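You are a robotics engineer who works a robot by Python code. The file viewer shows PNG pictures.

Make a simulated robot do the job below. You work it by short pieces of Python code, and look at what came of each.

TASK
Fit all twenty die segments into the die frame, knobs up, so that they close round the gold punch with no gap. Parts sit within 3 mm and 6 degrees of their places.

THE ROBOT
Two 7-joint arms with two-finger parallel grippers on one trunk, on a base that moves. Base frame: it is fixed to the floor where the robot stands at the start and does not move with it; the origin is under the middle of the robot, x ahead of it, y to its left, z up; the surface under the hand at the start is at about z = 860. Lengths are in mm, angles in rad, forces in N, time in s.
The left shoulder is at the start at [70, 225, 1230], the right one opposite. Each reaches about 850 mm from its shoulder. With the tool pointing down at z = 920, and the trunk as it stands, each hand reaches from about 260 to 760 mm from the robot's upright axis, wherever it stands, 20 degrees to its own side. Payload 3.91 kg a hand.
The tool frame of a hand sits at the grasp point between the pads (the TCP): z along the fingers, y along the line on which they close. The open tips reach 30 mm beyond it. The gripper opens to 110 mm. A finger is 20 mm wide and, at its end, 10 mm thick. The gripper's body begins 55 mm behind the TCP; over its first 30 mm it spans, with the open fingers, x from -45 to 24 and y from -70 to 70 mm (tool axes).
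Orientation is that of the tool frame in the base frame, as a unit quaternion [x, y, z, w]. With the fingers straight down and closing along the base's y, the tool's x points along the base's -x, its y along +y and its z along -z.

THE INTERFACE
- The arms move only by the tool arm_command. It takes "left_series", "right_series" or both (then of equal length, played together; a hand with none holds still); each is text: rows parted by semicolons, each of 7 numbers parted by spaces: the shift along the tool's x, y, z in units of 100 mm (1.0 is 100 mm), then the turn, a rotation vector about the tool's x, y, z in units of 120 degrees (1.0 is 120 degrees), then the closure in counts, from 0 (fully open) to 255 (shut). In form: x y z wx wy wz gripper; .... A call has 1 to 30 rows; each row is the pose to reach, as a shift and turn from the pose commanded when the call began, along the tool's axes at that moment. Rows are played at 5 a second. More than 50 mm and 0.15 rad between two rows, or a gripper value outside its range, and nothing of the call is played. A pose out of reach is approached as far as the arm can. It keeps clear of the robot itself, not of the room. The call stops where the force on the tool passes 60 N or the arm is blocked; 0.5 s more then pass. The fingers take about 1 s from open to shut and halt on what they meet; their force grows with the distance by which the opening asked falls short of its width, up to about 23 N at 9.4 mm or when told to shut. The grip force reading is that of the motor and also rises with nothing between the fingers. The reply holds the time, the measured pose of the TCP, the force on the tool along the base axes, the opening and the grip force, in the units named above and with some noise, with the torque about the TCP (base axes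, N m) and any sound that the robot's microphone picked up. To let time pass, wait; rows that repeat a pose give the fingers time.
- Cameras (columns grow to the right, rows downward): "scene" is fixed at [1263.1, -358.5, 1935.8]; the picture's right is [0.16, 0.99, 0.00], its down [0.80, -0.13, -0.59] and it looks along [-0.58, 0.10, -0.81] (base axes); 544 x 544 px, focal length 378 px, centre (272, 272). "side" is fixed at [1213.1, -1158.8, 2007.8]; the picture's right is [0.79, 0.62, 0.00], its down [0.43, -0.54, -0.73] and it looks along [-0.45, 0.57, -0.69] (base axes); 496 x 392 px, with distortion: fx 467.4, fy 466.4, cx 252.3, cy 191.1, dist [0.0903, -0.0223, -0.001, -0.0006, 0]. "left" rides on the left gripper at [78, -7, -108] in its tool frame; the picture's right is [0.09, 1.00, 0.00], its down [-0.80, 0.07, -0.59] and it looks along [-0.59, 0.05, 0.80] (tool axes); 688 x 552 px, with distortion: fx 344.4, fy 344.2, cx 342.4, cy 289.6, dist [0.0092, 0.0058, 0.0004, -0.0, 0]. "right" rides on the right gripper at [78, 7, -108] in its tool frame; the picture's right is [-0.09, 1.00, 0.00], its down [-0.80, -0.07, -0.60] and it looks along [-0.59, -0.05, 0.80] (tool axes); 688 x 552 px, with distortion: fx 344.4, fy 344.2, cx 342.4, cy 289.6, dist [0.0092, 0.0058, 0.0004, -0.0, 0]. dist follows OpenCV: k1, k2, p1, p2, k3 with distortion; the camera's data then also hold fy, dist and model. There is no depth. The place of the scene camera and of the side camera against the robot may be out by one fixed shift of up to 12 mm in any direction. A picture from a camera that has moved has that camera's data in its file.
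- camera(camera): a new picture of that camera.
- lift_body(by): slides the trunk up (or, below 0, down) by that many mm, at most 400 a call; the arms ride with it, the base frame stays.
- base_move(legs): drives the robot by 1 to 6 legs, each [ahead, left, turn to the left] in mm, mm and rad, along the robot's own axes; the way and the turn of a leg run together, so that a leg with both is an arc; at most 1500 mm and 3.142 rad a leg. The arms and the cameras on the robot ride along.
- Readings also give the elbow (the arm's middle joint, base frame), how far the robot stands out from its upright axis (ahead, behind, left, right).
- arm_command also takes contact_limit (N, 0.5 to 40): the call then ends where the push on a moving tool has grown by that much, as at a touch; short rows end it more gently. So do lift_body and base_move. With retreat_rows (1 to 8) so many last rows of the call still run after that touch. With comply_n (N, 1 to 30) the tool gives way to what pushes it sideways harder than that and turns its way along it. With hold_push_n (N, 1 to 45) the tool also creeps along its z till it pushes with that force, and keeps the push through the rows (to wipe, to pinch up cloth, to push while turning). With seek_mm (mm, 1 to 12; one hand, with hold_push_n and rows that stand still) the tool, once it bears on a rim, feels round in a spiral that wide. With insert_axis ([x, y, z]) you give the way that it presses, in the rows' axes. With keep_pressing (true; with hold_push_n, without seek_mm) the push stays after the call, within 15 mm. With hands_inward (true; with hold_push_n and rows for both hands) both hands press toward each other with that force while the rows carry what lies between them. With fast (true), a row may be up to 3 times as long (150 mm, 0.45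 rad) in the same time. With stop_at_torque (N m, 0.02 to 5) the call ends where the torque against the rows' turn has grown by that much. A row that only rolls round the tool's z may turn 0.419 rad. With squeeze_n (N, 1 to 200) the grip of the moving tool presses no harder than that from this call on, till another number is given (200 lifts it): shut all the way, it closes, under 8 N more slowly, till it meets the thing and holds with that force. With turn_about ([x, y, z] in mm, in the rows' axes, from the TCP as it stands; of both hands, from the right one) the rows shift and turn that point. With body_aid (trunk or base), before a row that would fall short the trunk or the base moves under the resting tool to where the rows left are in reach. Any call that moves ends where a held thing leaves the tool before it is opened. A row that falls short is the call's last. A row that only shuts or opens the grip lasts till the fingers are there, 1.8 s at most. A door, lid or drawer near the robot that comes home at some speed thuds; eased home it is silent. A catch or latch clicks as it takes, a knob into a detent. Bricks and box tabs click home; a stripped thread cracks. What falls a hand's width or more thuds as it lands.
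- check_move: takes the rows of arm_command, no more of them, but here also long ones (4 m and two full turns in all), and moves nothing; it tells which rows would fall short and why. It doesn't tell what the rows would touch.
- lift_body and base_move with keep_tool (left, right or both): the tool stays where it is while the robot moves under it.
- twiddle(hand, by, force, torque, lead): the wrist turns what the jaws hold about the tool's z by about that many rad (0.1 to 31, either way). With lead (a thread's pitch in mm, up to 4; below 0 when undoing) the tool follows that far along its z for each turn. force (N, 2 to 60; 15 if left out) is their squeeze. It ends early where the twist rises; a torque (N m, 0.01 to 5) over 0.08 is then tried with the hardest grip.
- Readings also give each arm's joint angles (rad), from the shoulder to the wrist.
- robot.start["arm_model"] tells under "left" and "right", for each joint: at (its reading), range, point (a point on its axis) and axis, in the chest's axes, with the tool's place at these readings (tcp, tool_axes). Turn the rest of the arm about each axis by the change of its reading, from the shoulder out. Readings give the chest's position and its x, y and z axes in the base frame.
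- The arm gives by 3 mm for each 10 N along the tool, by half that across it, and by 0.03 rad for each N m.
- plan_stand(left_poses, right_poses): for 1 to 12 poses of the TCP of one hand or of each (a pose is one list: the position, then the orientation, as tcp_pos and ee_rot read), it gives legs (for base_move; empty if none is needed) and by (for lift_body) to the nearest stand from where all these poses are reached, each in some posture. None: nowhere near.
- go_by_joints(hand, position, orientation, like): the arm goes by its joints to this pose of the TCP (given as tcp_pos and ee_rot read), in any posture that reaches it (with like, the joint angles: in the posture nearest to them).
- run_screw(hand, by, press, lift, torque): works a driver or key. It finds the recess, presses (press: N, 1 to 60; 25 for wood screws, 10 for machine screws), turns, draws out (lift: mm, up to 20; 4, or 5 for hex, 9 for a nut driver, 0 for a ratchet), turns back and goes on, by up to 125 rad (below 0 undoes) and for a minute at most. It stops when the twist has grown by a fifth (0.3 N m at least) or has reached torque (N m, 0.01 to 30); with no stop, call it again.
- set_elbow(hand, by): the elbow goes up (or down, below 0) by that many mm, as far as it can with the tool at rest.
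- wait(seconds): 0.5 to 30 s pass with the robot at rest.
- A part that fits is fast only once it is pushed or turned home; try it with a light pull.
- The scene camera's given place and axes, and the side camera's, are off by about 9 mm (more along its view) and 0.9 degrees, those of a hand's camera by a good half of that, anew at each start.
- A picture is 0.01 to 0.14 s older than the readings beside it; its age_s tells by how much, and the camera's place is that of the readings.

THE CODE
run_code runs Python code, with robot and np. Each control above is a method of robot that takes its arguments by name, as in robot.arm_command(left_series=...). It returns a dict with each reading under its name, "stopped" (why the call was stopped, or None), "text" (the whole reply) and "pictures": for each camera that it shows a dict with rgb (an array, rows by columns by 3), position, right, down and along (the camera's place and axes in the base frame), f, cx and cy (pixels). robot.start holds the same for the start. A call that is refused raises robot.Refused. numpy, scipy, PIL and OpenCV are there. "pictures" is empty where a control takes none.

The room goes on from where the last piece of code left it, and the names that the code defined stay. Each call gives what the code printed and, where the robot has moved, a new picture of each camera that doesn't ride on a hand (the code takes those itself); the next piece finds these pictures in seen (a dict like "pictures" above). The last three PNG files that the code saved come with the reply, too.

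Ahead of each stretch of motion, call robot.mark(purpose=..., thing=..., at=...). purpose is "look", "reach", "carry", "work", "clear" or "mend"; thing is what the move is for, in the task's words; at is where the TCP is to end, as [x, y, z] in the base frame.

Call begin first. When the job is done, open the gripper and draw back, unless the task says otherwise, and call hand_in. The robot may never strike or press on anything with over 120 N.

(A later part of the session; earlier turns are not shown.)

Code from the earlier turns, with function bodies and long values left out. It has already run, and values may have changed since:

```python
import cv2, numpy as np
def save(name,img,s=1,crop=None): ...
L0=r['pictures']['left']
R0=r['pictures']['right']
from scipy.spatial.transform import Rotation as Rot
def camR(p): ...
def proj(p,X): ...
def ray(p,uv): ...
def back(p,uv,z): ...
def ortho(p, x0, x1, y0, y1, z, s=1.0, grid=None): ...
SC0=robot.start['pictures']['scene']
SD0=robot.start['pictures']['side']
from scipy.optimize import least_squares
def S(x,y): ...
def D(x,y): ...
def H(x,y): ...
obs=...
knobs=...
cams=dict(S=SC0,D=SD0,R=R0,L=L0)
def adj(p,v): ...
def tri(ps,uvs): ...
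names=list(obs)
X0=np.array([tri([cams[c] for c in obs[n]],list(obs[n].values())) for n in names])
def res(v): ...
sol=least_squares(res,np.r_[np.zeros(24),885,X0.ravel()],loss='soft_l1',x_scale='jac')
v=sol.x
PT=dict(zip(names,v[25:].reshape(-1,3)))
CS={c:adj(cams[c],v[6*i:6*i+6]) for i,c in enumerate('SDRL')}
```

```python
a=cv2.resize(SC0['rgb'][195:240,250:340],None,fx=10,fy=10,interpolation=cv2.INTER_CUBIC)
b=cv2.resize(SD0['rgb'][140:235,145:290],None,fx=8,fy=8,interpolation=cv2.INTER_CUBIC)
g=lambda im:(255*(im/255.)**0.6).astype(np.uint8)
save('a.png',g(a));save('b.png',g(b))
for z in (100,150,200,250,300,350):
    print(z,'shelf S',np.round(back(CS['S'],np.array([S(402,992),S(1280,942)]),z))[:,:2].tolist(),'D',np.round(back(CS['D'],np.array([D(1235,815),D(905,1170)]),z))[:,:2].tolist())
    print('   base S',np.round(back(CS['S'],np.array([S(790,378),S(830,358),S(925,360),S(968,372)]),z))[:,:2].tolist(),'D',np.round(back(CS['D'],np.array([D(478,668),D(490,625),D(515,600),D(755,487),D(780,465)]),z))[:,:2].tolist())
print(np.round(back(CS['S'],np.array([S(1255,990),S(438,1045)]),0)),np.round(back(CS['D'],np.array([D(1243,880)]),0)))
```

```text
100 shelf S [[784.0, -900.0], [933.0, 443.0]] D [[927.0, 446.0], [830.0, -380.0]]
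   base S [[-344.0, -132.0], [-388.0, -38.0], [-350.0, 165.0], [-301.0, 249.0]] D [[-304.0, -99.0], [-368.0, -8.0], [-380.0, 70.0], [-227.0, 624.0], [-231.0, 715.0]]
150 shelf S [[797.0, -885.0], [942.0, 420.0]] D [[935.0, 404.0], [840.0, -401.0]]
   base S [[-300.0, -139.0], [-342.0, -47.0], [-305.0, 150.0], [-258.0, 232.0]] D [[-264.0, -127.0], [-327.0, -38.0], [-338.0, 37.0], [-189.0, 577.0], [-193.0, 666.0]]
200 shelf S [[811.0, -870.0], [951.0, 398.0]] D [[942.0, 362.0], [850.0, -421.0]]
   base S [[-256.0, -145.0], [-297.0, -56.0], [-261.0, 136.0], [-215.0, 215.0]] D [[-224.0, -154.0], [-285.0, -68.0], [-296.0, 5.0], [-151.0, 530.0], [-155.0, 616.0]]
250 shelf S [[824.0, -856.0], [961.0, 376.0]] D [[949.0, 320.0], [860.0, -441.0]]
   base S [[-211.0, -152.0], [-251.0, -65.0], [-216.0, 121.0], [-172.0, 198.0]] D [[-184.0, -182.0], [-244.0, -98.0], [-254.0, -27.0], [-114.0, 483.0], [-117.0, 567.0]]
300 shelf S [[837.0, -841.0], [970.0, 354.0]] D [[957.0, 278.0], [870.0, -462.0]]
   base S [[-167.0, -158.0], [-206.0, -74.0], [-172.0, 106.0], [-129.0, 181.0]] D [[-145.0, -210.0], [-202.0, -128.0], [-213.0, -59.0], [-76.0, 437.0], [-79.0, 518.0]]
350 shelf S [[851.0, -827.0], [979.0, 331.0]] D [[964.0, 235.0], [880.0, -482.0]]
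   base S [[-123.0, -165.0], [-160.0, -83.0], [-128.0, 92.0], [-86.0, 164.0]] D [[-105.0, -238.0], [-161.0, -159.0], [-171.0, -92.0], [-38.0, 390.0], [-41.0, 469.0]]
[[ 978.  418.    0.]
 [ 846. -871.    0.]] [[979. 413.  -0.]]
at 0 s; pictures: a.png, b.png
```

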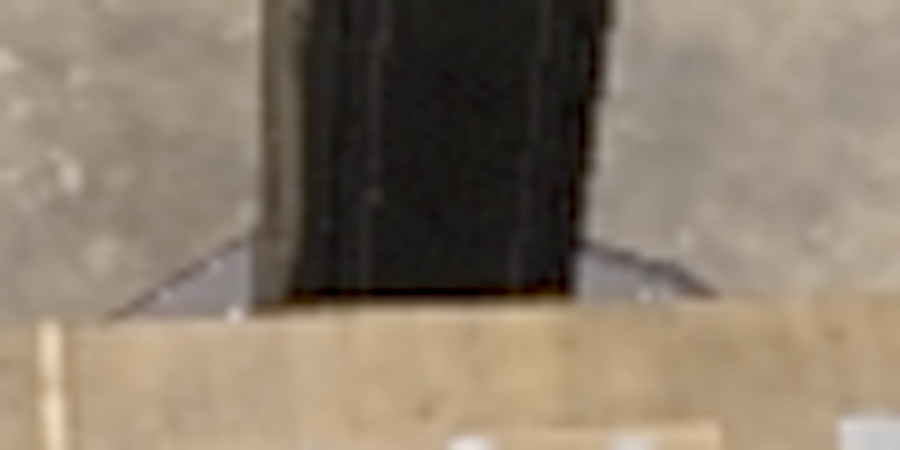

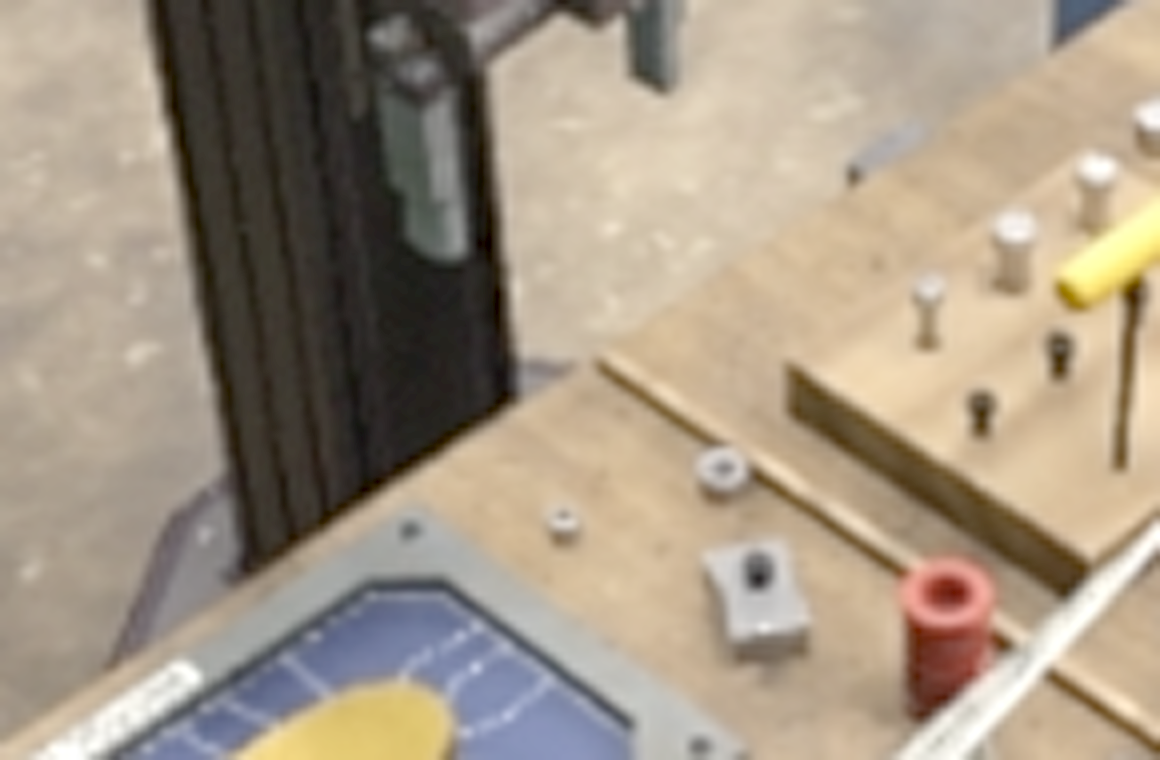

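```python
AM=robot.start['arm_model']
def rod(a,t):
    x,y,z=a;c,s=np.cos(t),np.sin(t);C=1-c
    return np.array([[c+x*x*C,x*y*C-z*s,x*z*C+y*s],[y*x*C+z*s,c+y*y*C,y*z*C-x*s],[z*x*C-y*s,z*y*C+x*s,c+z*z*C]])
ARM={}
for h in AM:
    m=AM[h];ax=np.array(m['axis']);ax/=np.linalg.norm(ax,axis=1)[:,None]
    Rt=np.array(m['tool_axes']).T;u,s,vt=np.linalg.svd(Rt)
    ARM[h]=dict(at=np.array(m['at']),rng=np.array(m['range']),pt=np.array(m['point']),ax=ax,tcp=np.array(m['tcp']),R=u@vt)
def fk(h,q,chest=(np.zeros(3),np.eye(3))):
    m=ARM[h];t=chest[0].copy();R=chest[1].copy();P=[];A=[]
    for i in range(7):
        P.append(R@m['pt'][i]+t);A.append(R@m['ax'][i])
        Ri=rod(m['ax'][i],q[i]-m['at'][i]);t=t+R@(m['pt'][i]-Ri@m['pt'][i]);R=R@Ri
    return R@m['tcp']+t,R@m['R'],np.array(P),np.array(A)
def Rz(a): return rod((0,0,1),a)
RD=np.diag([-1.,1,-1])
def Rtool(yaw,tilt=0): return Rz(yaw)@RD@rod((0,1,0),tilt)
def rv(R):
    w=np.array([R[2,1]-R[1,2],R[0,2]-R[2,0],R[1,0]-R[0,1]])/2;s=np.linalg.norm(w);c=(np.trace(R)-1)/2
    if s<1e-4 and c<0: return Rot.from_matrix(R).as_rotvec()
    return w*(np.arctan2(s,c)/s if s>1e-9 else 1)
def ik(h,p,R,q0,chest,n=60,mid=0.0,margin=0.03):
    q=np.array(q0,float);lo,hi=ARM[h]['rng'].T;lo=lo+margin;hi=hi-margin
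    for it in range(n):
        x,Rx,P,A=fk(h,q,chest);e=np.r_[(p-x)/300,rv(R@Rx.T)]
        if np.abs(e).max()<3e-4 and (mid==0 or it>n//2): break
        J=np.r_[np.cross(A,x-P).T/300,A.T];w=np.ones(7)
        for k in range(3):
            Jw=J*w;Ji=Jw.T@np.linalg.inv(Jw@Jw.T+1e-4*np.eye(6));dq=Ji@e
            if mid and it<=n//2:
                u=(q-(lo+hi)/2)/((hi-lo)/2);g=-u**3*w;g[6]=0;dq=dq+mid*(g-Ji@(Jw@g))
            bad=((q>=hi)&(dq>0))|((q<=lo)&(dq<0))
            if not bad.any():break
            w[bad]=0
        mx=np.abs(dq).max();q=np.clip(q+dq*min(1,0.3/max(mx,1e-9)),lo,hi)
    x,Rx,P,A=fk(h,q,chest)
    return q,np.linalg.norm(p-x)+300*np.linalg.norm(rv(R@Rx.T))
st=robot.start
ch0=(np.array(st['chest position']),np.array(st['chest axes']).T)
for h in ARM:
    x,R,P,A=fk(h,st[h+'_joint angles'],ch0);print(h,x.round(1),P[3].round(1),st[h+'_tcp_pos'],st[h+'_elbow'])
    x,R,P,A=fk(h,np.zeros(7));print(P.round(0),A.round(2),x.round(0),R.round(2))
def chest(x,y,th,z=1230): return (np.array([x,y,z],float),Rz(th))
rng=np.random.default_rng(0)
def bestik(h,p,R,ch,seeds=None):
    best=None
    base=[st[h+'_joint angles'],[1.5,1.2,-1.2 if h=='left' else -1.2,1.2,0,1,0],[2.4,.3,-2.2,1.2,0,1,0],[.5,1.8,-.5,1.2,-.5,1,0]]
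    for s0 in (seeds or base):
        for q7 in (-2,0,2):
            s=np.array(s0,float);s[6]=q7
            q,e=ik(h,np.array(p,float),R,s,ch,mid=.3)
            lo,hi=ARM[h]['rng'].T;mg=np.minimum(q-lo,hi-q)[:6].min()
            sc=e-mg
            if best is None or sc<best[0]:best=(sc,q,e,mg)
            if e<1:break
    return best[1:]
import time;t=time.time()
tg={k:PT['k%d'%k][:2] for k in range(1,21)};tg.update(A=(400,-450),B=(500,-455),C=(470,-705),E=(375,-690))
for stand in [(130,-100,.8,1230),(130,-100,.8,1160)]:
    print(stand)
    for k,xy in tg.items():
        q,e,mg=bestik('right',[*xy,915],Rtool(0.3),chest(*stand));print(k,q.round(2),round(e,1),round(mg,2),fk('right',q,chest(*stand))[2][3].round())
print(time.time()-t)
```

```text
left [ 439.2  -10.2 1201.6] [ 196.7  211.  1502.1] [443.5, -11.4, 1200.6] [198.3, 212.2, 1501.9]
[[  66.  157.    0.]
 [  66.  227.   -0.]
 [  66.  227.  -90.]
 [  87.  227. -300.]
 [  68.  226. -585.]
 [  68.  226. -660.]
 [  68.  226. -715.]] [[ 0. -1.  0.]
 [ 1.  0.  0.]
 [-0.  0.  1.]
 [ 0. -1.  0.]
 [ 1.  0.  0.]
 [ 0. -1.  0.]
 [-0.  0.  1.]] [  69.  226. -850.] [[-1. -0.  0.]
 [-0.  1. -0.]
 [-0. -0. -1.]]
right [ 440.7 -386.3 1144.8] [ 148.7 -440.2 1425.9] [444.7, -385.9, 1143.1] [149.7, -438.0, 1426.3]
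[[  66. -153.    1.]
 [  66. -223.    1.]
 [  66. -223.  -89.]
 [  87. -223. -299.]
 [  68. -224. -584.]
 [  68. -224. -659.]
 [  68. -224. -714.]] [[ 0. -1.  0.]
 [-1.  0. -0.]
 [ 0. -0. -1.]
 [-0. -1.  0.]
 [-1.  0. -0.]
 [-0. -1.  0.]
 [ 0. -0. -1.]] [  69. -224. -849.] [[-1.  0.  0.]
 [ 0.  1. -0.]
 [-0. -0. -1.]]
(130, -100, 0.8, 1230)
1 [ 1.4   2.38 -2.46  0.62 -0.94  0.85  0.55] 0.0 0.1 [ 347. -508. 1250.]
2 [ 1.24  2.27 -2.54  0.76 -0.54  0.99  1.05] 58.7 0.03 [ 379. -502. 1275.]
3 [ 1.    2.54 -1.73  2.48 -0.91 -0.07  1.95] 6.8 0.03 [ 330. -482. 1355.]
4 [ 0.42  2.12 -1.15  1.91 -0.8   0.27  2.1 ] 0.0 0.45 [ 491. -429. 1363.]
5 [-0.04  1.93 -0.68  1.45 -0.9   0.44  1.98] 0.0 0.57 [ 553. -393. 1325.]
6 [-0.86  1.99 -0.37  0.9  -0.48  0.9   2.1 ] 0.0 0.3 [ 604. -329. 1294.]
7 [ 0.29  2.06 -0.89  2.08 -0.87  0.16  2.35] 0.0 0.43 [ 513. -416. 1356.]
8 [-0.37  1.99 -0.19  1.75 -0.93  0.29  2.38] 0.0 0.53 [ 576. -357. 1334.]
9 [-0.94  2.23  0.02  1.2  -0.67  0.68  2.38] 0.0 0.22 [ 617. -259. 1324.]
10 [-0.88  2.12 -0.14  1.1  -0.63  0.75  2.23] 0.0 0.27 [ 612. -292. 1315.]
11 [ 1.71  0.78 -1.93  2.24 -1.31 -0.08 -2.79] 0.0 0.16 [ 634. -185. 1256.]
12 [ 1.75  0.48 -1.95  2.   -1.23  0.03 -2.71] 0.0 0.24 [ 612.  -98. 1274.]
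13 [-0.95  2.54  0.56  2.   -0.82  0.22 -2.97] 12.1 0.03 [ 602. -167. 1365.]
14 [ 1.79  0.41 -2.04  1.67 -1.17  0.17 -2.97] 0.0 0.3 [ 603.  -82. 1285.]
15 [ 1.65  0.36 -1.89  1.26 -1.31  0.16  2.97] 0.0 0.15 [ 599.  -65. 1248.]
16 [ 1.66 -0.14 -2.51  0.56 -1.02  0.83  2.97] 0.1 0.05 [ 504.   41. 1242.]
17 [ 1.65  0.7  -1.88  1.37 -1.33  0.11  2.74] 0.0 0.13 [ 632. -160. 1244.]
18 [ 1.61  0.74 -1.84  1.13 -1.36  0.13  2.47] 0.0 0.1 [ 634. -171. 1235.]
19 [ 1.21 -0.01 -0.03  0.36 -0.   -1.56  0.49] 131.6 0.33 [ 534.    2. 1145.]
20 [ 1.38  0.14 -0.01  0.06 -0.   -1.42  0.35] 143.8 0.03 [ 572.  -26. 1196.]
A [-0.4   2.24 -2.01  2.39  0.72  0.04  1.74] 0.0 0.13 [ 553. -337. 1394.]
B [-0.1   2.43 -1.79  2.26  0.24  0.2   1.95] 0.0 0.13 [ 497. -343. 1446.]
C [ 0.9   2.44 -2.28  1.39 -0.44  0.66  1.23] 0.0 0.13 [ 357. -481. 1356.]
E [ 0.79  2.52 -2.52  1.56 -0.11  0.62  1.28] 0.0 0.05 [ 342. -466. 1385.]
(130, -100, 0.8, 1160)
1 [ 1.18  2.42 -2.35  0.72 -0.97  0.94  0.56] 0.0 0.15 [ 343. -501. 1229.]
2 [ 1.15  2.22 -2.54  0.61 -0.62  1.17  0.97] 31.5 0.03 [ 397. -497. 1216.]
3 [ 1.31  2.54 -1.46  2.48 -1.44  0.13  2.03] 42.0 0.03 [ 312. -501. 1222.]
4 [ 0.49  2.26 -1.05  1.96 -0.94  0.39  2.08] 0.0 0.31 [ 458. -431. 1321.]
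5 [ 0.02  2.09 -0.7   1.5  -0.94  0.56  1.99] 0.0 0.47 [ 535. -385. 1300.]
6 [-0.61  2.06 -0.49  0.94 -0.68  0.95  1.95] 0.0 0.5 [ 592. -330. 1260.]
7 [ 0.42  2.19 -0.82  2.14 -1.01  0.31  2.35] 0.0 0.37 [ 479. -423. 1314.]
8 [-0.16  2.11 -0.28  1.8  -1.    0.42  2.39] 0.0 0.45 [ 552. -358. 1306.]
9 [-0.74  2.26 -0.05  1.24 -0.82  0.75  2.3 ] 0.0 0.3 [ 601. -267. 1290.]
10 [-0.67  2.15 -0.18  1.11 -0.85  0.79  2.08] 0.0 0.41 [ 598. -301. 1276.]
11 [ 1.96  0.8  -1.91  2.32 -1.34  0.16 -2.72] 0.0 0.12 [ 626. -198. 1240.]
12 [ 1.97  0.49 -1.94  2.07 -1.25  0.23 -2.66] 0.0 0.22 [ 602. -112. 1262.]
13 [-0.74  2.54  0.54  2.05 -0.87  0.38 -2.97] 6.0 0.03 [ 579. -191. 1337.]
14 [ 1.93  0.44 -1.98  1.72 -1.27  0.29 -2.96] 0.0 0.2 [ 599.  -96. 1252.]
15 [ 2.13  0.19 -2.48  1.45 -0.84  0.63 -2.97] 0.0 0.09 [ 549.  -54. 1306.]
16 [ 1.82 -0.12 -2.51  0.65 -1.09  0.9   2.95] 0.1 0.06 [ 504.   34. 1218.]
17 [ 1.86  0.7  -1.98  1.42 -1.39  0.25  2.77] 0.0 0.08 [ 627. -165. 1223.]
18 [ 1.81  0.74 -1.96  1.19 -1.43  0.25  2.5 ] 0.0 0.03 [ 630. -174. 1211.]
19 [ 1.3  -0.01 -0.03  0.36 -0.   -1.65  0.49] 120.6 0.33 [ 539.    5. 1101.]
20 [ 1.31  0.15 -0.    0.36 -0.   -1.65  0.35] 139.6 0.33 [ 571.  -30. 1104.]
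A [-0.4   2.51 -2.16  2.47  0.7   0.28  1.69] 0.0 0.04 [ 527. -283. 1380.]
B [ 1.25  2.54 -1.55  2.11 -1.44  0.16  1.64] 94.3 0.03 [ 315. -498. 1236.]
C [ 0.73  2.53 -2.16  1.45 -0.46  0.77  1.24] 0.0 0.03 [ 352. -457. 1329.]
E [ 0.54  2.53 -2.52  1.61  0.13  0.73  1.43] 0.0 0.04 [ 372. -433. 1357.]
11.234442710876465
at 0 s; pictures: none, as the robot has not moved
```

```python
def edge_x(y): return 279+(y+856)*0.1027
t=time.time()
keys=[3,4,5,6,8,9,10,11,12,14,16,18,'A','B','C','E']
print(keys)
seedL=[[2.4,.3,-2.2,1.2,0,1,0],[1.5,.8,-1.8,1.5,-1,.3,0],[.3,1.8,-.7,1.5,-.8,.4,0]]
for y in (-380,-300):
  for th in (-.9,-.6,-.35):
    for z in (1230,):
        c=chest(edge_x(y)-225,y,th,z);o=[]
        for k in keys:
            q,e,mg=bestik('left',[*tg[k],915],Rtool(th),c,seedL);o.append('%5.2f'%mg if e<1 else '  X%2d'%min(e,99))
        print(y,th,z,' '.join(o))
print(time.time()-t)
```

```text
[3, 4, 5, 6, 8, 9, 10, 11, 12, 14, 16, 18, 'A', 'B', 'C', 'E']
-380 -0.9 1230   X22  0.47  0.03  0.08  0.54  0.03  0.03  0.39  0.09  0.21   X99  0.65   X33  0.03  0.22  0.21
-380 -0.6 1230  0.03  0.05  0.07   X44  0.03  0.20   X 2  0.12  0.19  0.34  0.26  0.03  0.15  0.15  0.12  0.20
-380 -0.35 1230  0.14  0.14  0.16   X99  0.08   X47   X78  0.37  0.31  0.52   X20  0.14  0.28  0.09   X20   X27
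-300 -0.9 1230  0.03  0.03  0.03  0.19  0.54  0.35  0.04  0.23  0.43  0.39  0.20  0.53  0.10  0.10  0.19  0.14
-300 -0.6 1230  0.12  0.10  0.09   X78  0.04  0.12   X 9  0.12  0.10  0.24  0.68  0.04  0.28  0.22   X14   X 7
-300 -0.35 1230   X 2  0.17  0.06   X99  0.11   X43   X99  0.18  0.30  0.47  0.03  0.04  0.30  0.27   X99   X99
20.66844391822815
at 0 s; pictures: none, as the robot has not moved
```

```python
def RX(a): c,s=np.cos(a),np.sin(a);o=np.zeros_like(c);return np.stack([np.stack([o+1,o,o],-1),np.stack([o,c,-s],-1),np.stack([o,s,c],-1)],-2)
def RY(a): c,s=np.cos(a),np.sin(a);o=np.zeros_like(c);return np.stack([np.stack([c,o,s],-1),np.stack([o,o+1,o],-1),np.stack([-s,o,c],-1)],-2)
def RZ(a): c,s=np.cos(a),np.sin(a);o=np.zeros_like(c);return np.stack([np.stack([c,-s,o],-1),np.stack([s,c,o],-1),np.stack([o,o,o+1],-1)],-2)
G7=np.linspace(-np.pi,np.pi,120,endpoint=False);G6=np.linspace(-2.0,2.0,81)
LO,HI=ARM['left']['rng'].T
l1=np.hypot(20,300);l2=np.hypot(20,285);off=np.arctan2(20,300)+np.arctan2(20,285)
def allik(h,p,R,ch):
    s=1 if h=='left' else -1
    p=ch[1].T@(np.asarray(p,float)-ch[0]);R=ch[1].T@R;Sh=np.array([69.,225*s,0]);P6=p-190*R[:,2]
    R6=R@RD@RZ(-s*G7);w=np.einsum('nji,j->ni',R6,Sh-P6)
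    def ev(w,q6):
        c,sn=np.cos(q6),np.sin(q6)
        vx=c*w[...,0]-sn*w[...,2];vz=sn*w[...,0]+c*w[...,2]-75;vy=w[...,1]+0*vx
        d2=vx**2+vy**2+vz**2;cc=(d2-l1**2-l2**2)/(2*l1*l2)
        q4=np.arccos(np.clip(cc,-1,1))+off
        f=20-20*np.cos(q4)+300*np.sin(q4)-vx
        return np.where(np.abs(cc)<1,f,np.nan),q4,s*np.arctan2(vy,vz)
    f,_,_=ev(w[:,None],G6[None]);i,j=np.where(f[:,:-1]*f[:,1:]<0)
    if len(i)==0:return np.zeros((0,7)),np.zeros(0)
    q6=G6[j]+(G6[1]-G6[0])*f[i,j]/(f[i,j]-f[i,j+1]);_,q4,q5=ev(w[i],q6)
    R3=R6[i]@RY(q6)@RX(-s*q5)@RY(q4)
    e=Rot.from_matrix(R3).as_euler('YXZ');Q=[]
    for e_ in (e,np.c_[e[:,0]+np.pi,np.pi-e[:,1],e[:,2]+np.pi]):
        q1=(-e_[:,0]-.9+np.pi)%(2*np.pi)-np.pi+.9;q2=(s*e_[:,1]-1.08+np.pi)%(2*np.pi)-np.pi+1.08;q3=(s*e_[:,2]+np.pi)%(2*np.pi)-np.pi
        Q.append(np.c_[q1,q2,q3,q4,q5,q6,G7[i]])
    Q=np.vstack(Q);mg=np.minimum(Q-LO,HI-Q)[:,:6].min(1);k=mg>0
    return Q[k],mg[k]
Q,mg=allik('right',st['right_tcp_pos'],RD,chest(0,0,0));print(Q[np.argmin(np.abs(Q-st['right_joint angles']).sum(1))].round(2),st['right_joint angles'])
import warnings;warnings.simplefilter('ignore')
keys=[3,4,5,6,7,8,9,10,11,12,13,14,15,16,17,18,'A','B','C','E']
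print('                ',' '.join('%4s'%k for k in keys))
for h,ys,ths in (('left',(-420,-360,-300),(-1.1,-.85,-.6,-.35)),('right',(-150,-50,50),(.2,.45,.7))):
 for y in ys:
  for th in ths:
    for z in (1230,1170):
        c=chest(edge_x(y)-225,y,th,z);o=[]
        for k in keys:
            Q,mg=allik(h,[*tg[k],915],Rtool(th),c);o.append('%4.2f'%mg.max() if len(mg) else '  --')
        print(h[0],'%4d %5.2f %d'%(y,th,z),' '.join(o))
```

```text
[-0.32  2.33  0.37  1.75 -1.36  0.68  2.09] [-0.293, 2.325, 0.354, 1.775, -1.358, 0.688, 2.105]
                    3    4    5    6    7    8    9   10   11   12   13   14   15   16   17   18    A    B    C    E
l -420 -1.10 1230   -- 0.54 0.58 0.42 0.53 0.63 0.72 0.68 0.03 0.21 0.17 0.22   --   -- 0.41 0.42   --   -- 0.32 0.34
l -420 -1.10 1170   -- 0.49 0.64 0.52 0.46 0.55 0.61 0.62   -- 0.09 0.17 0.11 0.28   -- 0.30 0.34   --   -- 0.29 0.29
l -420 -0.85 1230   -- 0.53 0.50 0.31 0.53 0.58 0.39 0.36 0.49 0.29 0.51 0.28 0.40   -- 0.63 0.76   -- 0.08 0.39 0.41
l -420 -0.85 1170   -- 0.45 0.49 0.33 0.47 0.65 0.50 0.40 0.38 0.19 0.44 0.27 0.37   -- 0.59 0.68   -- 0.01 0.35 0.42
l -420 -0.60 1230 0.07 0.32 0.37 0.42 0.53 0.49 0.35 0.41 0.54 0.54 0.66 0.55 0.71   -- 0.70 0.35 0.04 0.26 0.40 0.36
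l -420 -0.60 1170   -- 0.36 0.38 0.31 0.46 0.47 0.25 0.24 0.47 0.46 0.59 0.43 0.60   -- 0.59 0.56   -- 0.19 0.40 0.38
l -420 -0.35 1230 0.25 0.28 0.30   -- 0.28 0.38 0.42   -- 0.50 0.69 0.57 0.62 0.61   -- 0.39 0.41 0.21 0.34 0.12 0.10
l -420 -0.35 1170 0.18 0.27 0.27   -- 0.28 0.36 0.34 0.36 0.45 0.60 0.60 0.64 0.58   -- 0.45 0.29 0.14 0.32 0.13 0.11
l -360 -1.10 1230   -- 0.52 0.59 0.41 0.45 0.67 0.67 0.65 0.21 0.11 0.32 0.18 0.30   -- 0.33 0.45   -- 0.03 0.37 0.39
l -360 -1.10 1170   -- 0.46 0.58 0.43 0.39 0.60 0.61 0.57 0.21   -- 0.23 0.05 0.24   -- 0.32 0.45   --   -- 0.29 0.36
l -360 -0.85 1230   -- 0.53 0.41 0.28 0.48 0.58 0.42 0.36 0.44 0.45 0.60 0.43 0.41   -- 0.55 0.66 0.01 0.19 0.39 0.42
l -360 -0.85 1170   -- 0.44 0.43 0.29 0.42 0.58 0.49 0.39 0.39 0.34 0.52 0.33 0.39 0.18 0.46 0.55   -- 0.12 0.39 0.42
l -360 -0.60 1230 0.14 0.26 0.35 0.42 0.47 0.42 0.30 0.40 0.35 0.55 0.67 0.60 0.60 0.55 0.62 0.59 0.18 0.37 0.24 0.21
l -360 -0.60 1170 0.06 0.30 0.34 0.34 0.43 0.43 0.30 0.23 0.29 0.49 0.62 0.54 0.51 0.66 0.65 0.55 0.11 0.32 0.25 0.21
l -360 -0.35 1230 0.33 0.32 0.27   -- 0.32 0.30 0.42   -- 0.34 0.51 0.56 0.60 0.62 0.42 0.43 0.33 0.38 0.41   --   --
l -360 -0.35 1170 0.27 0.30 0.24   -- 0.21 0.25 0.34 0.33 0.28 0.45 0.57 0.63 0.60 0.34 0.48 0.37 0.31 0.44   --   --
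l -300 -1.10 1230   -- 0.51 0.58 0.38 0.40 0.64 0.64 0.53 0.36 0.02 0.50 0.07 0.15 0.32 0.44 0.62   -- 0.15 0.36 0.37
l -300 -1.10 1170   -- 0.46 0.52 0.39 0.34 0.61 0.63 0.53 0.34   -- 0.40 0.05 0.15 0.34 0.38 0.53   -- 0.08 0.33 0.37
l -300 -0.85 1230 0.06 0.43 0.39 0.38 0.47 0.56 0.39 0.34 0.26 0.45 0.55 0.52 0.59 0.39 0.60 0.67 0.17 0.25 0.39 0.34
l -300 -0.85 1170   -- 0.38 0.39 0.19 0.42 0.54 0.44 0.35 0.19 0.41 0.50 0.40 0.48 0.53 0.54 0.58 0.10 0.20 0.35 0.34
l -300 -0.60 1230 0.24 0.27 0.29   -- 0.33 0.36 0.30 0.41 0.18 0.37 0.52 0.65 0.64 0.71 0.59 0.59 0.36 0.38   -- 0.01
l -300 -0.60 1170 0.17 0.24 0.27 0.35 0.33 0.37 0.29 0.26 0.11 0.30 0.47 0.56 0.58 0.59 0.65 0.53 0.30 0.40   -- 0.02
l -300 -0.35 1230 0.34 0.33 0.34   -- 0.29 0.29 0.42   -- 0.21 0.33 0.53 0.59 0.59 0.46 0.49 0.39 0.38 0.45   --   --
l -300 -0.35 1170 0.34 0.32 0.18   -- 0.30 0.21 0.34   -- 0.15 0.26 0.46 0.60 0.60 0.56 0.49 0.40 0.41 0.46   --   --
r -150  0.20 1230 0.17 0.32 0.30   -- 0.33 0.34   --   -- 0.22   -- 0.15   --   --   --   --   --   -- 0.24 0.60 0.51
r -150  0.20 1170 0.11 0.22 0.27 0.31 0.28 0.28   -- 0.24 0.23   -- 0.15   --   --   --   --   --   -- 0.17 0.66 0.46
r -150  0.45 1230 0.03 0.38 0.39 0.41 0.26 0.29 0.39 0.39 0.42 0.26 0.38 0.10   --   -- 0.19 0.26   -- 0.16 0.62 0.57
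r -150  0.45 1170   -- 0.40 0.38 0.26 0.32 0.26 0.22 0.22 0.43 0.27 0.37 0.11   --   -- 0.16 0.26   -- 0.08 0.52 0.47
r -150  0.70 1230   -- 0.52 0.56 0.35 0.46 0.34 0.36 0.36 0.39 0.40 0.34 0.40 0.32   -- 0.33 0.28   -- 0.16 0.56 0.35
r -150  0.70 1170   -- 0.50 0.51 0.40 0.41 0.39 0.34 0.38 0.38 0.42 0.33 0.38 0.31   -- 0.28 0.24   -- 0.09 0.43 0.24
r  -50  0.20 1230 0.19 0.23 0.34   -- 0.29 0.33 0.42 0.38 0.46 0.25 0.40 0.13   --   -- 0.13 0.16 0.14 0.38 0.63 0.64
r  -50  0.20 1170 0.12 0.29 0.30   -- 0.23 0.27 0.34 0.35 0.49 0.27 0.40 0.14   --   -- 0.15 0.14 0.07 0.32 0.63 0.56
r  -50  0.45 1230 0.10 0.53 0.42 0.41 0.46 0.25 0.31 0.33 0.36 0.43 0.37 0.39 0.30   -- 0.37 0.32 0.16 0.34 0.55 0.55
r  -50  0.45 1170 0.03 0.44 0.43 0.33 0.42 0.28 0.27 0.25 0.31 0.46 0.34 0.41 0.30   -- 0.31 0.26 0.09 0.29 0.43 0.44
r  -50  0.70 1230 0.09 0.58 0.59 0.39 0.46 0.52 0.40 0.38 0.18 0.38 0.33 0.39 0.37 0.30 0.32 0.31 0.25 0.39 0.27 0.12
r  -50  0.70 1170 0.01 0.59 0.56 0.37 0.39 0.44 0.41 0.43 0.10 0.31 0.23 0.36 0.34 0.28 0.29 0.24 0.18 0.34 0.27 0.12
r   50  0.20 1230 0.32 0.42 0.32   -- 0.33 0.28 0.42 0.34 0.29 0.44 0.37 0.39 0.29   -- 0.35 0.31 0.40 0.56 0.75 0.58
r   50  0.20 1170 0.27 0.42 0.32   -- 0.38 0.20 0.32 0.35 0.22 0.37 0.39 0.41 0.29   -- 0.36 0.29 0.33 0.54 0.63 0.48
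r   50  0.45 1230 0.28 0.58 0.42   -- 0.53 0.40 0.33 0.40 0.10 0.26 0.31 0.42 0.40 0.32 0.32 0.33 0.45 0.60 0.44 0.41
r   50  0.45 1170 0.21 0.56 0.46 0.35 0.44 0.41 0.33 0.22 0.00 0.19 0.24 0.44 0.36 0.32 0.33 0.29 0.40 0.55 0.60 0.39
r   50  0.70 1230 0.33 0.68 0.63 0.40 0.55 0.55 0.42 0.37   -- 0.06 0.24 0.35 0.30 0.35 0.28 0.25 0.45 0.50 0.37 0.32
r   50  0.70 1170 0.26 0.62 0.64 0.35 0.48 0.58 0.47 0.45   --   -- 0.19 0.30 0.31 0.33 0.25 0.30 0.35 0.45 0.35 0.31
at 0 s; pictures: none, as the robot has not moved
```

```python
save('a.png',SC0['rgb'],4,(330,0,544,280)); save('b.png',SD0['rgb'],5,(230,0,450,180))
```

```text
at 0 s; pictures: a.png, b.png
```

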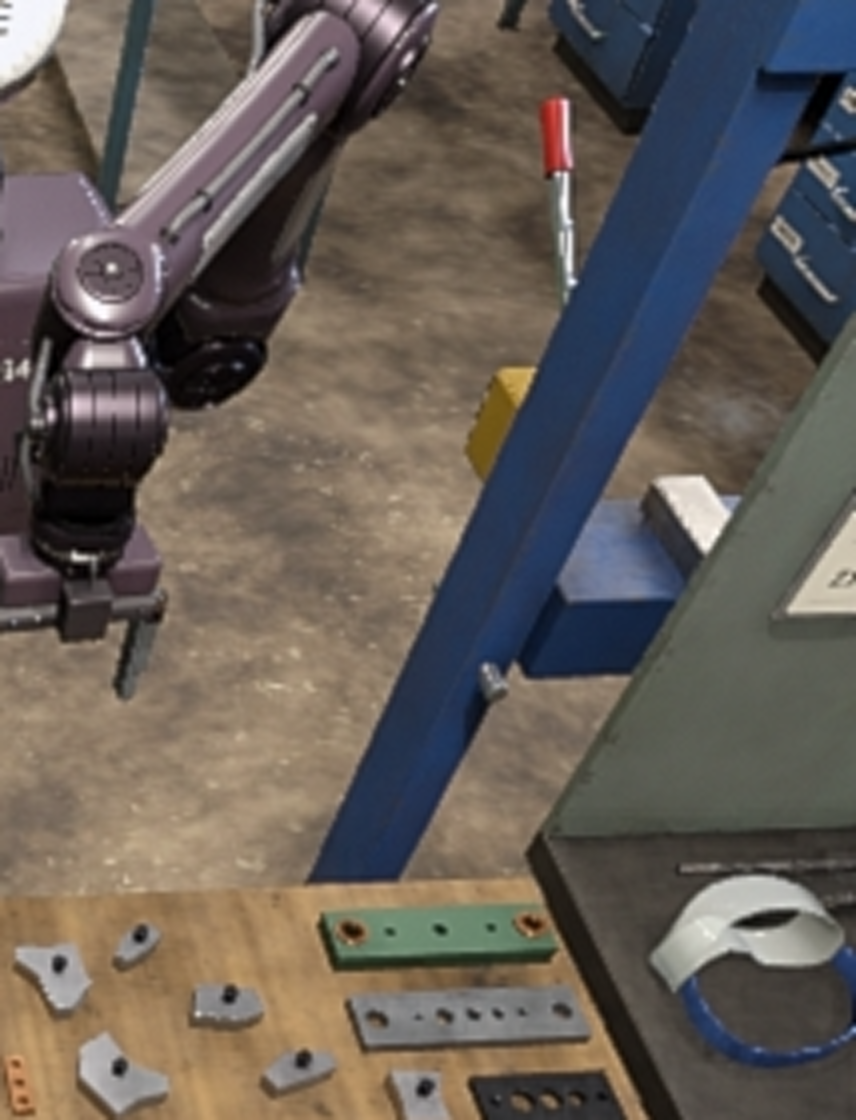

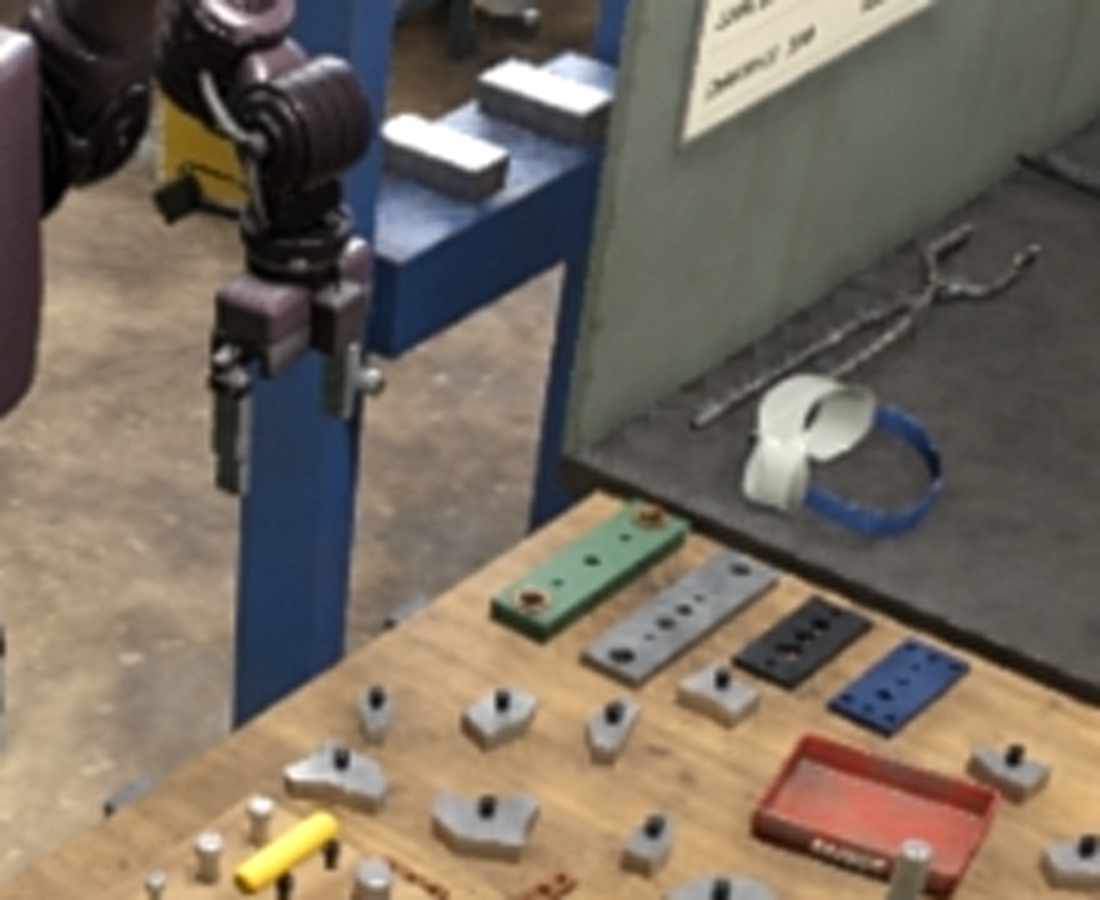

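```python
A_=lambda x,y:(330+(x+.5)/4-.5,(y+.5)/4-.5);B_=lambda x,y:(230+(x+.5)/5-.5,(y+.5)/5-.5)
for n,a,b in [('pin',(497,690),(372,380)),('bed corner',(567,603),(395,265)),('screen foot',(552,836),(580,452)),('block',(655,480),(385,132))]:
    X=tri([CS['S'],CS['D']],[A_(*a),B_(*b)]);print(n,X.round(),(proj(CS['S'],X[None])[0]-A_(*a)).round(1))
# vertical edges of the column: plan directions from both cameras
def vline(cam,uvs):
    d=ray(cam,np.array(uvs));n=np.cross(d[0],d[1]);return n[:2]/np.linalg.norm(n[:2]),cam['position'][:2],n[2]/np.linalg.norm(n)
def vx(a,b):
    d1=ray(CS['S'],np.array(a))[:2];d2=ray(CS['D'],np.array(b))[:2]
    t=np.linalg.solve(np.c_[d1,-d2],CS['D']['position'][:2]-CS['S']['position'][:2]);return (CS['S']['position'][:2]+t[0]*d1).round()
print('col near corner',vx(A_(468,700),B_(315,550)),'col y- side',vx(A_(393,700),B_(238,550)),'col y+ side',vx(A_(495,700),B_(350,550)))
print('foot',back(CS['D'],np.array([B_(110,805),B_(392,620)]),40).round(), back(CS['L'],np.array([H(1140,20),H(1200,30)]),40).round())
```

```text
pin [ 77. 683. 785.] [ 0.  -0.3]
bed corner [ 69. 721. 892.] [ 0.  -0.2]
screen foot [374. 564. 869.] [-0.   0.1]
block [-30. 839. 960.] [-0.1  0.5]
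col near corner [ -6. 723.] col y- side [-80. 679.] col y+ side [ 45. 716.]
foot [[-280.  692.   40.]
 [-219. 1267.   40.]] [[268. 625.  40.]
 [273. 715.  40.]]
at 0 s; pictures: none, as the robot has not moved
```

```python
def tcp(r,h='right'): return np.array(r[h+'_tcp_pos']),Rot.from_quat(r[h+'_ee_rot']).as_matrix()
p,R=tcp(st)
print(R.T@(R0['position']-p), (R.T@camR(R0)).round(4))
im=cv2.resize(R0['rgb'],None,fx=8,fy=8,interpolation=cv2.INTER_CUBIC);im=g(im)
for sy in(-1,1):
    for x in(10,-10):
        for y in (55,65):
            u=proj(R0,(p+R@np.array([x,sy*y,30.]))[None])[0];print(x,sy*y,u.round(1))
            cv2.drawMarker(im,tuple(int(a) for a in (u+.5)*8-.5),(255,0,0),cv2.MARKER_CROSS,12,1)
save('a.png',np.hstack([im[210*8:310*8,160*8:250*8],im[210*8:310*8,440*8:530*8]]))
print(type(st['right_tcp_pos']),st['right_ee_rot'])
for i in range(4):
    r=robot.camera(camera='right');q=r['pictures']['right'];print(r.keys(),q['position'],q['along'],q['right'],q['rgb'].mean())
```

```text
[  78.01663017    7.11663017 -108.23016674] [[-8.850e-02 -8.001e-01 -5.933e-01]
 [ 9.961e-01 -7.100e-02 -5.280e-02]
 [ 1.000e-04 -5.957e-01  8.032e-01]]
10 -55 [217.9 237.2]
10 -65 [196.1 239. ]
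-10 -55 [230.5 274.1]
-10 -65 [210.2 275.6]
10 55 [466.9 217.1]
10 65 [490.6 215.1]
-10 55 [461.5 256.8]
-10 65 [483.4 255.1]
<class 'list'> [0.0, 1.0, 0.001, -0.001]
dict_keys(['stopped', 'text', 'taken', 'pictures']) [ 366.9 -379.  1251.5] [ 0.5917 -0.0512 -0.8045] [0.0885 0.9961 0.0018] 105.69649828670936
dict_keys(['stopped', 'text', 'taken', 'pictures']) [ 366.9 -379.  1251.5] [ 0.5917 -0.0512 -0.8045] [0.0885 0.9961 0.0018] 101.40773947449725
dict_keys(['stopped', 'text', 'taken', 'pictures']) [ 366.9 -379.  1251.5] [ 0.5917 -0.0512 -0.8045] [0.0885 0.9961 0.0018] 104.76181573699584
dict_keys(['stopped', 'text', 'taken', 'pictures']) [ 366.9 -379.  1251.5] [ 0.5917 -0.0512 -0.8045] [0.0885 0.9961 0.0018] 103.94783152876082
at 0 s; pictures: a.png
```

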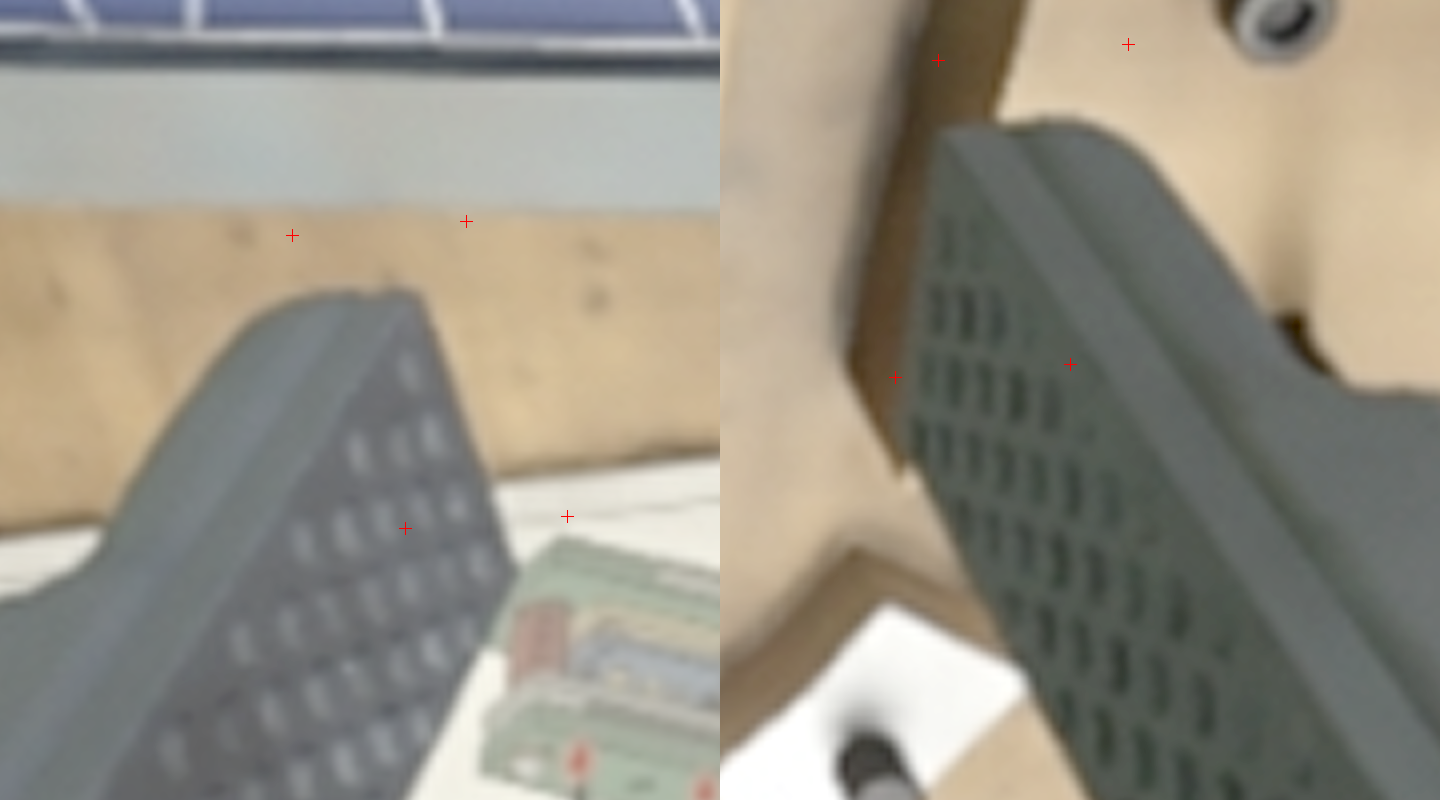

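```python
FING=[((10,-55,30),(211.4,246.2)),((-10,-55,30),(224.3,281.1)),((10,55,30),(467.1,225.8)),((-10,55,30),(462.7,267.3))]
def avgpic(cam,n=6):
    ps=[robot.camera(camera=cam)['pictures'][cam] for i in range(n)]
    q=dict(ps[-1]);q['rgb']=np.clip(np.mean([p['rgb'].astype(np.float32) for p in ps],0)+.5,0,255).astype(np.uint8);return q
for c,n in (('S','scene'),('D','side'),('R','right'),('L','left')): CS[c]['rgb']=avgpic(n,8)['rgb']
R0['rgb']=CS['R']['rgb']
def sheet(c,z=883):
    T=[]
    for k in range(1,21):
        x,y=PT['k%d'%k][:2];t=ortho(CS[c],x-55,x+55,y-55,y+55,z,2.7).copy();cv2.putText(t,str(k),(4,20),0,.7,(0,255,255),2);T.append(t[:296,:296])
    return np.vstack([np.hstack(T[i:i+5]) for i in range(0,20,5)])
save('a.png',sheet('S'));save('b.png',sheet('D'))
save('c.png',np.vstack([ortho(CS['R'],320,570,-770,-390,876,2.7,50),ortho(CS['D'],320,570,-770,-390,876,2.7,50)]))
```

```text
at 0 s; pictures: a.png, b.png, c.png
```

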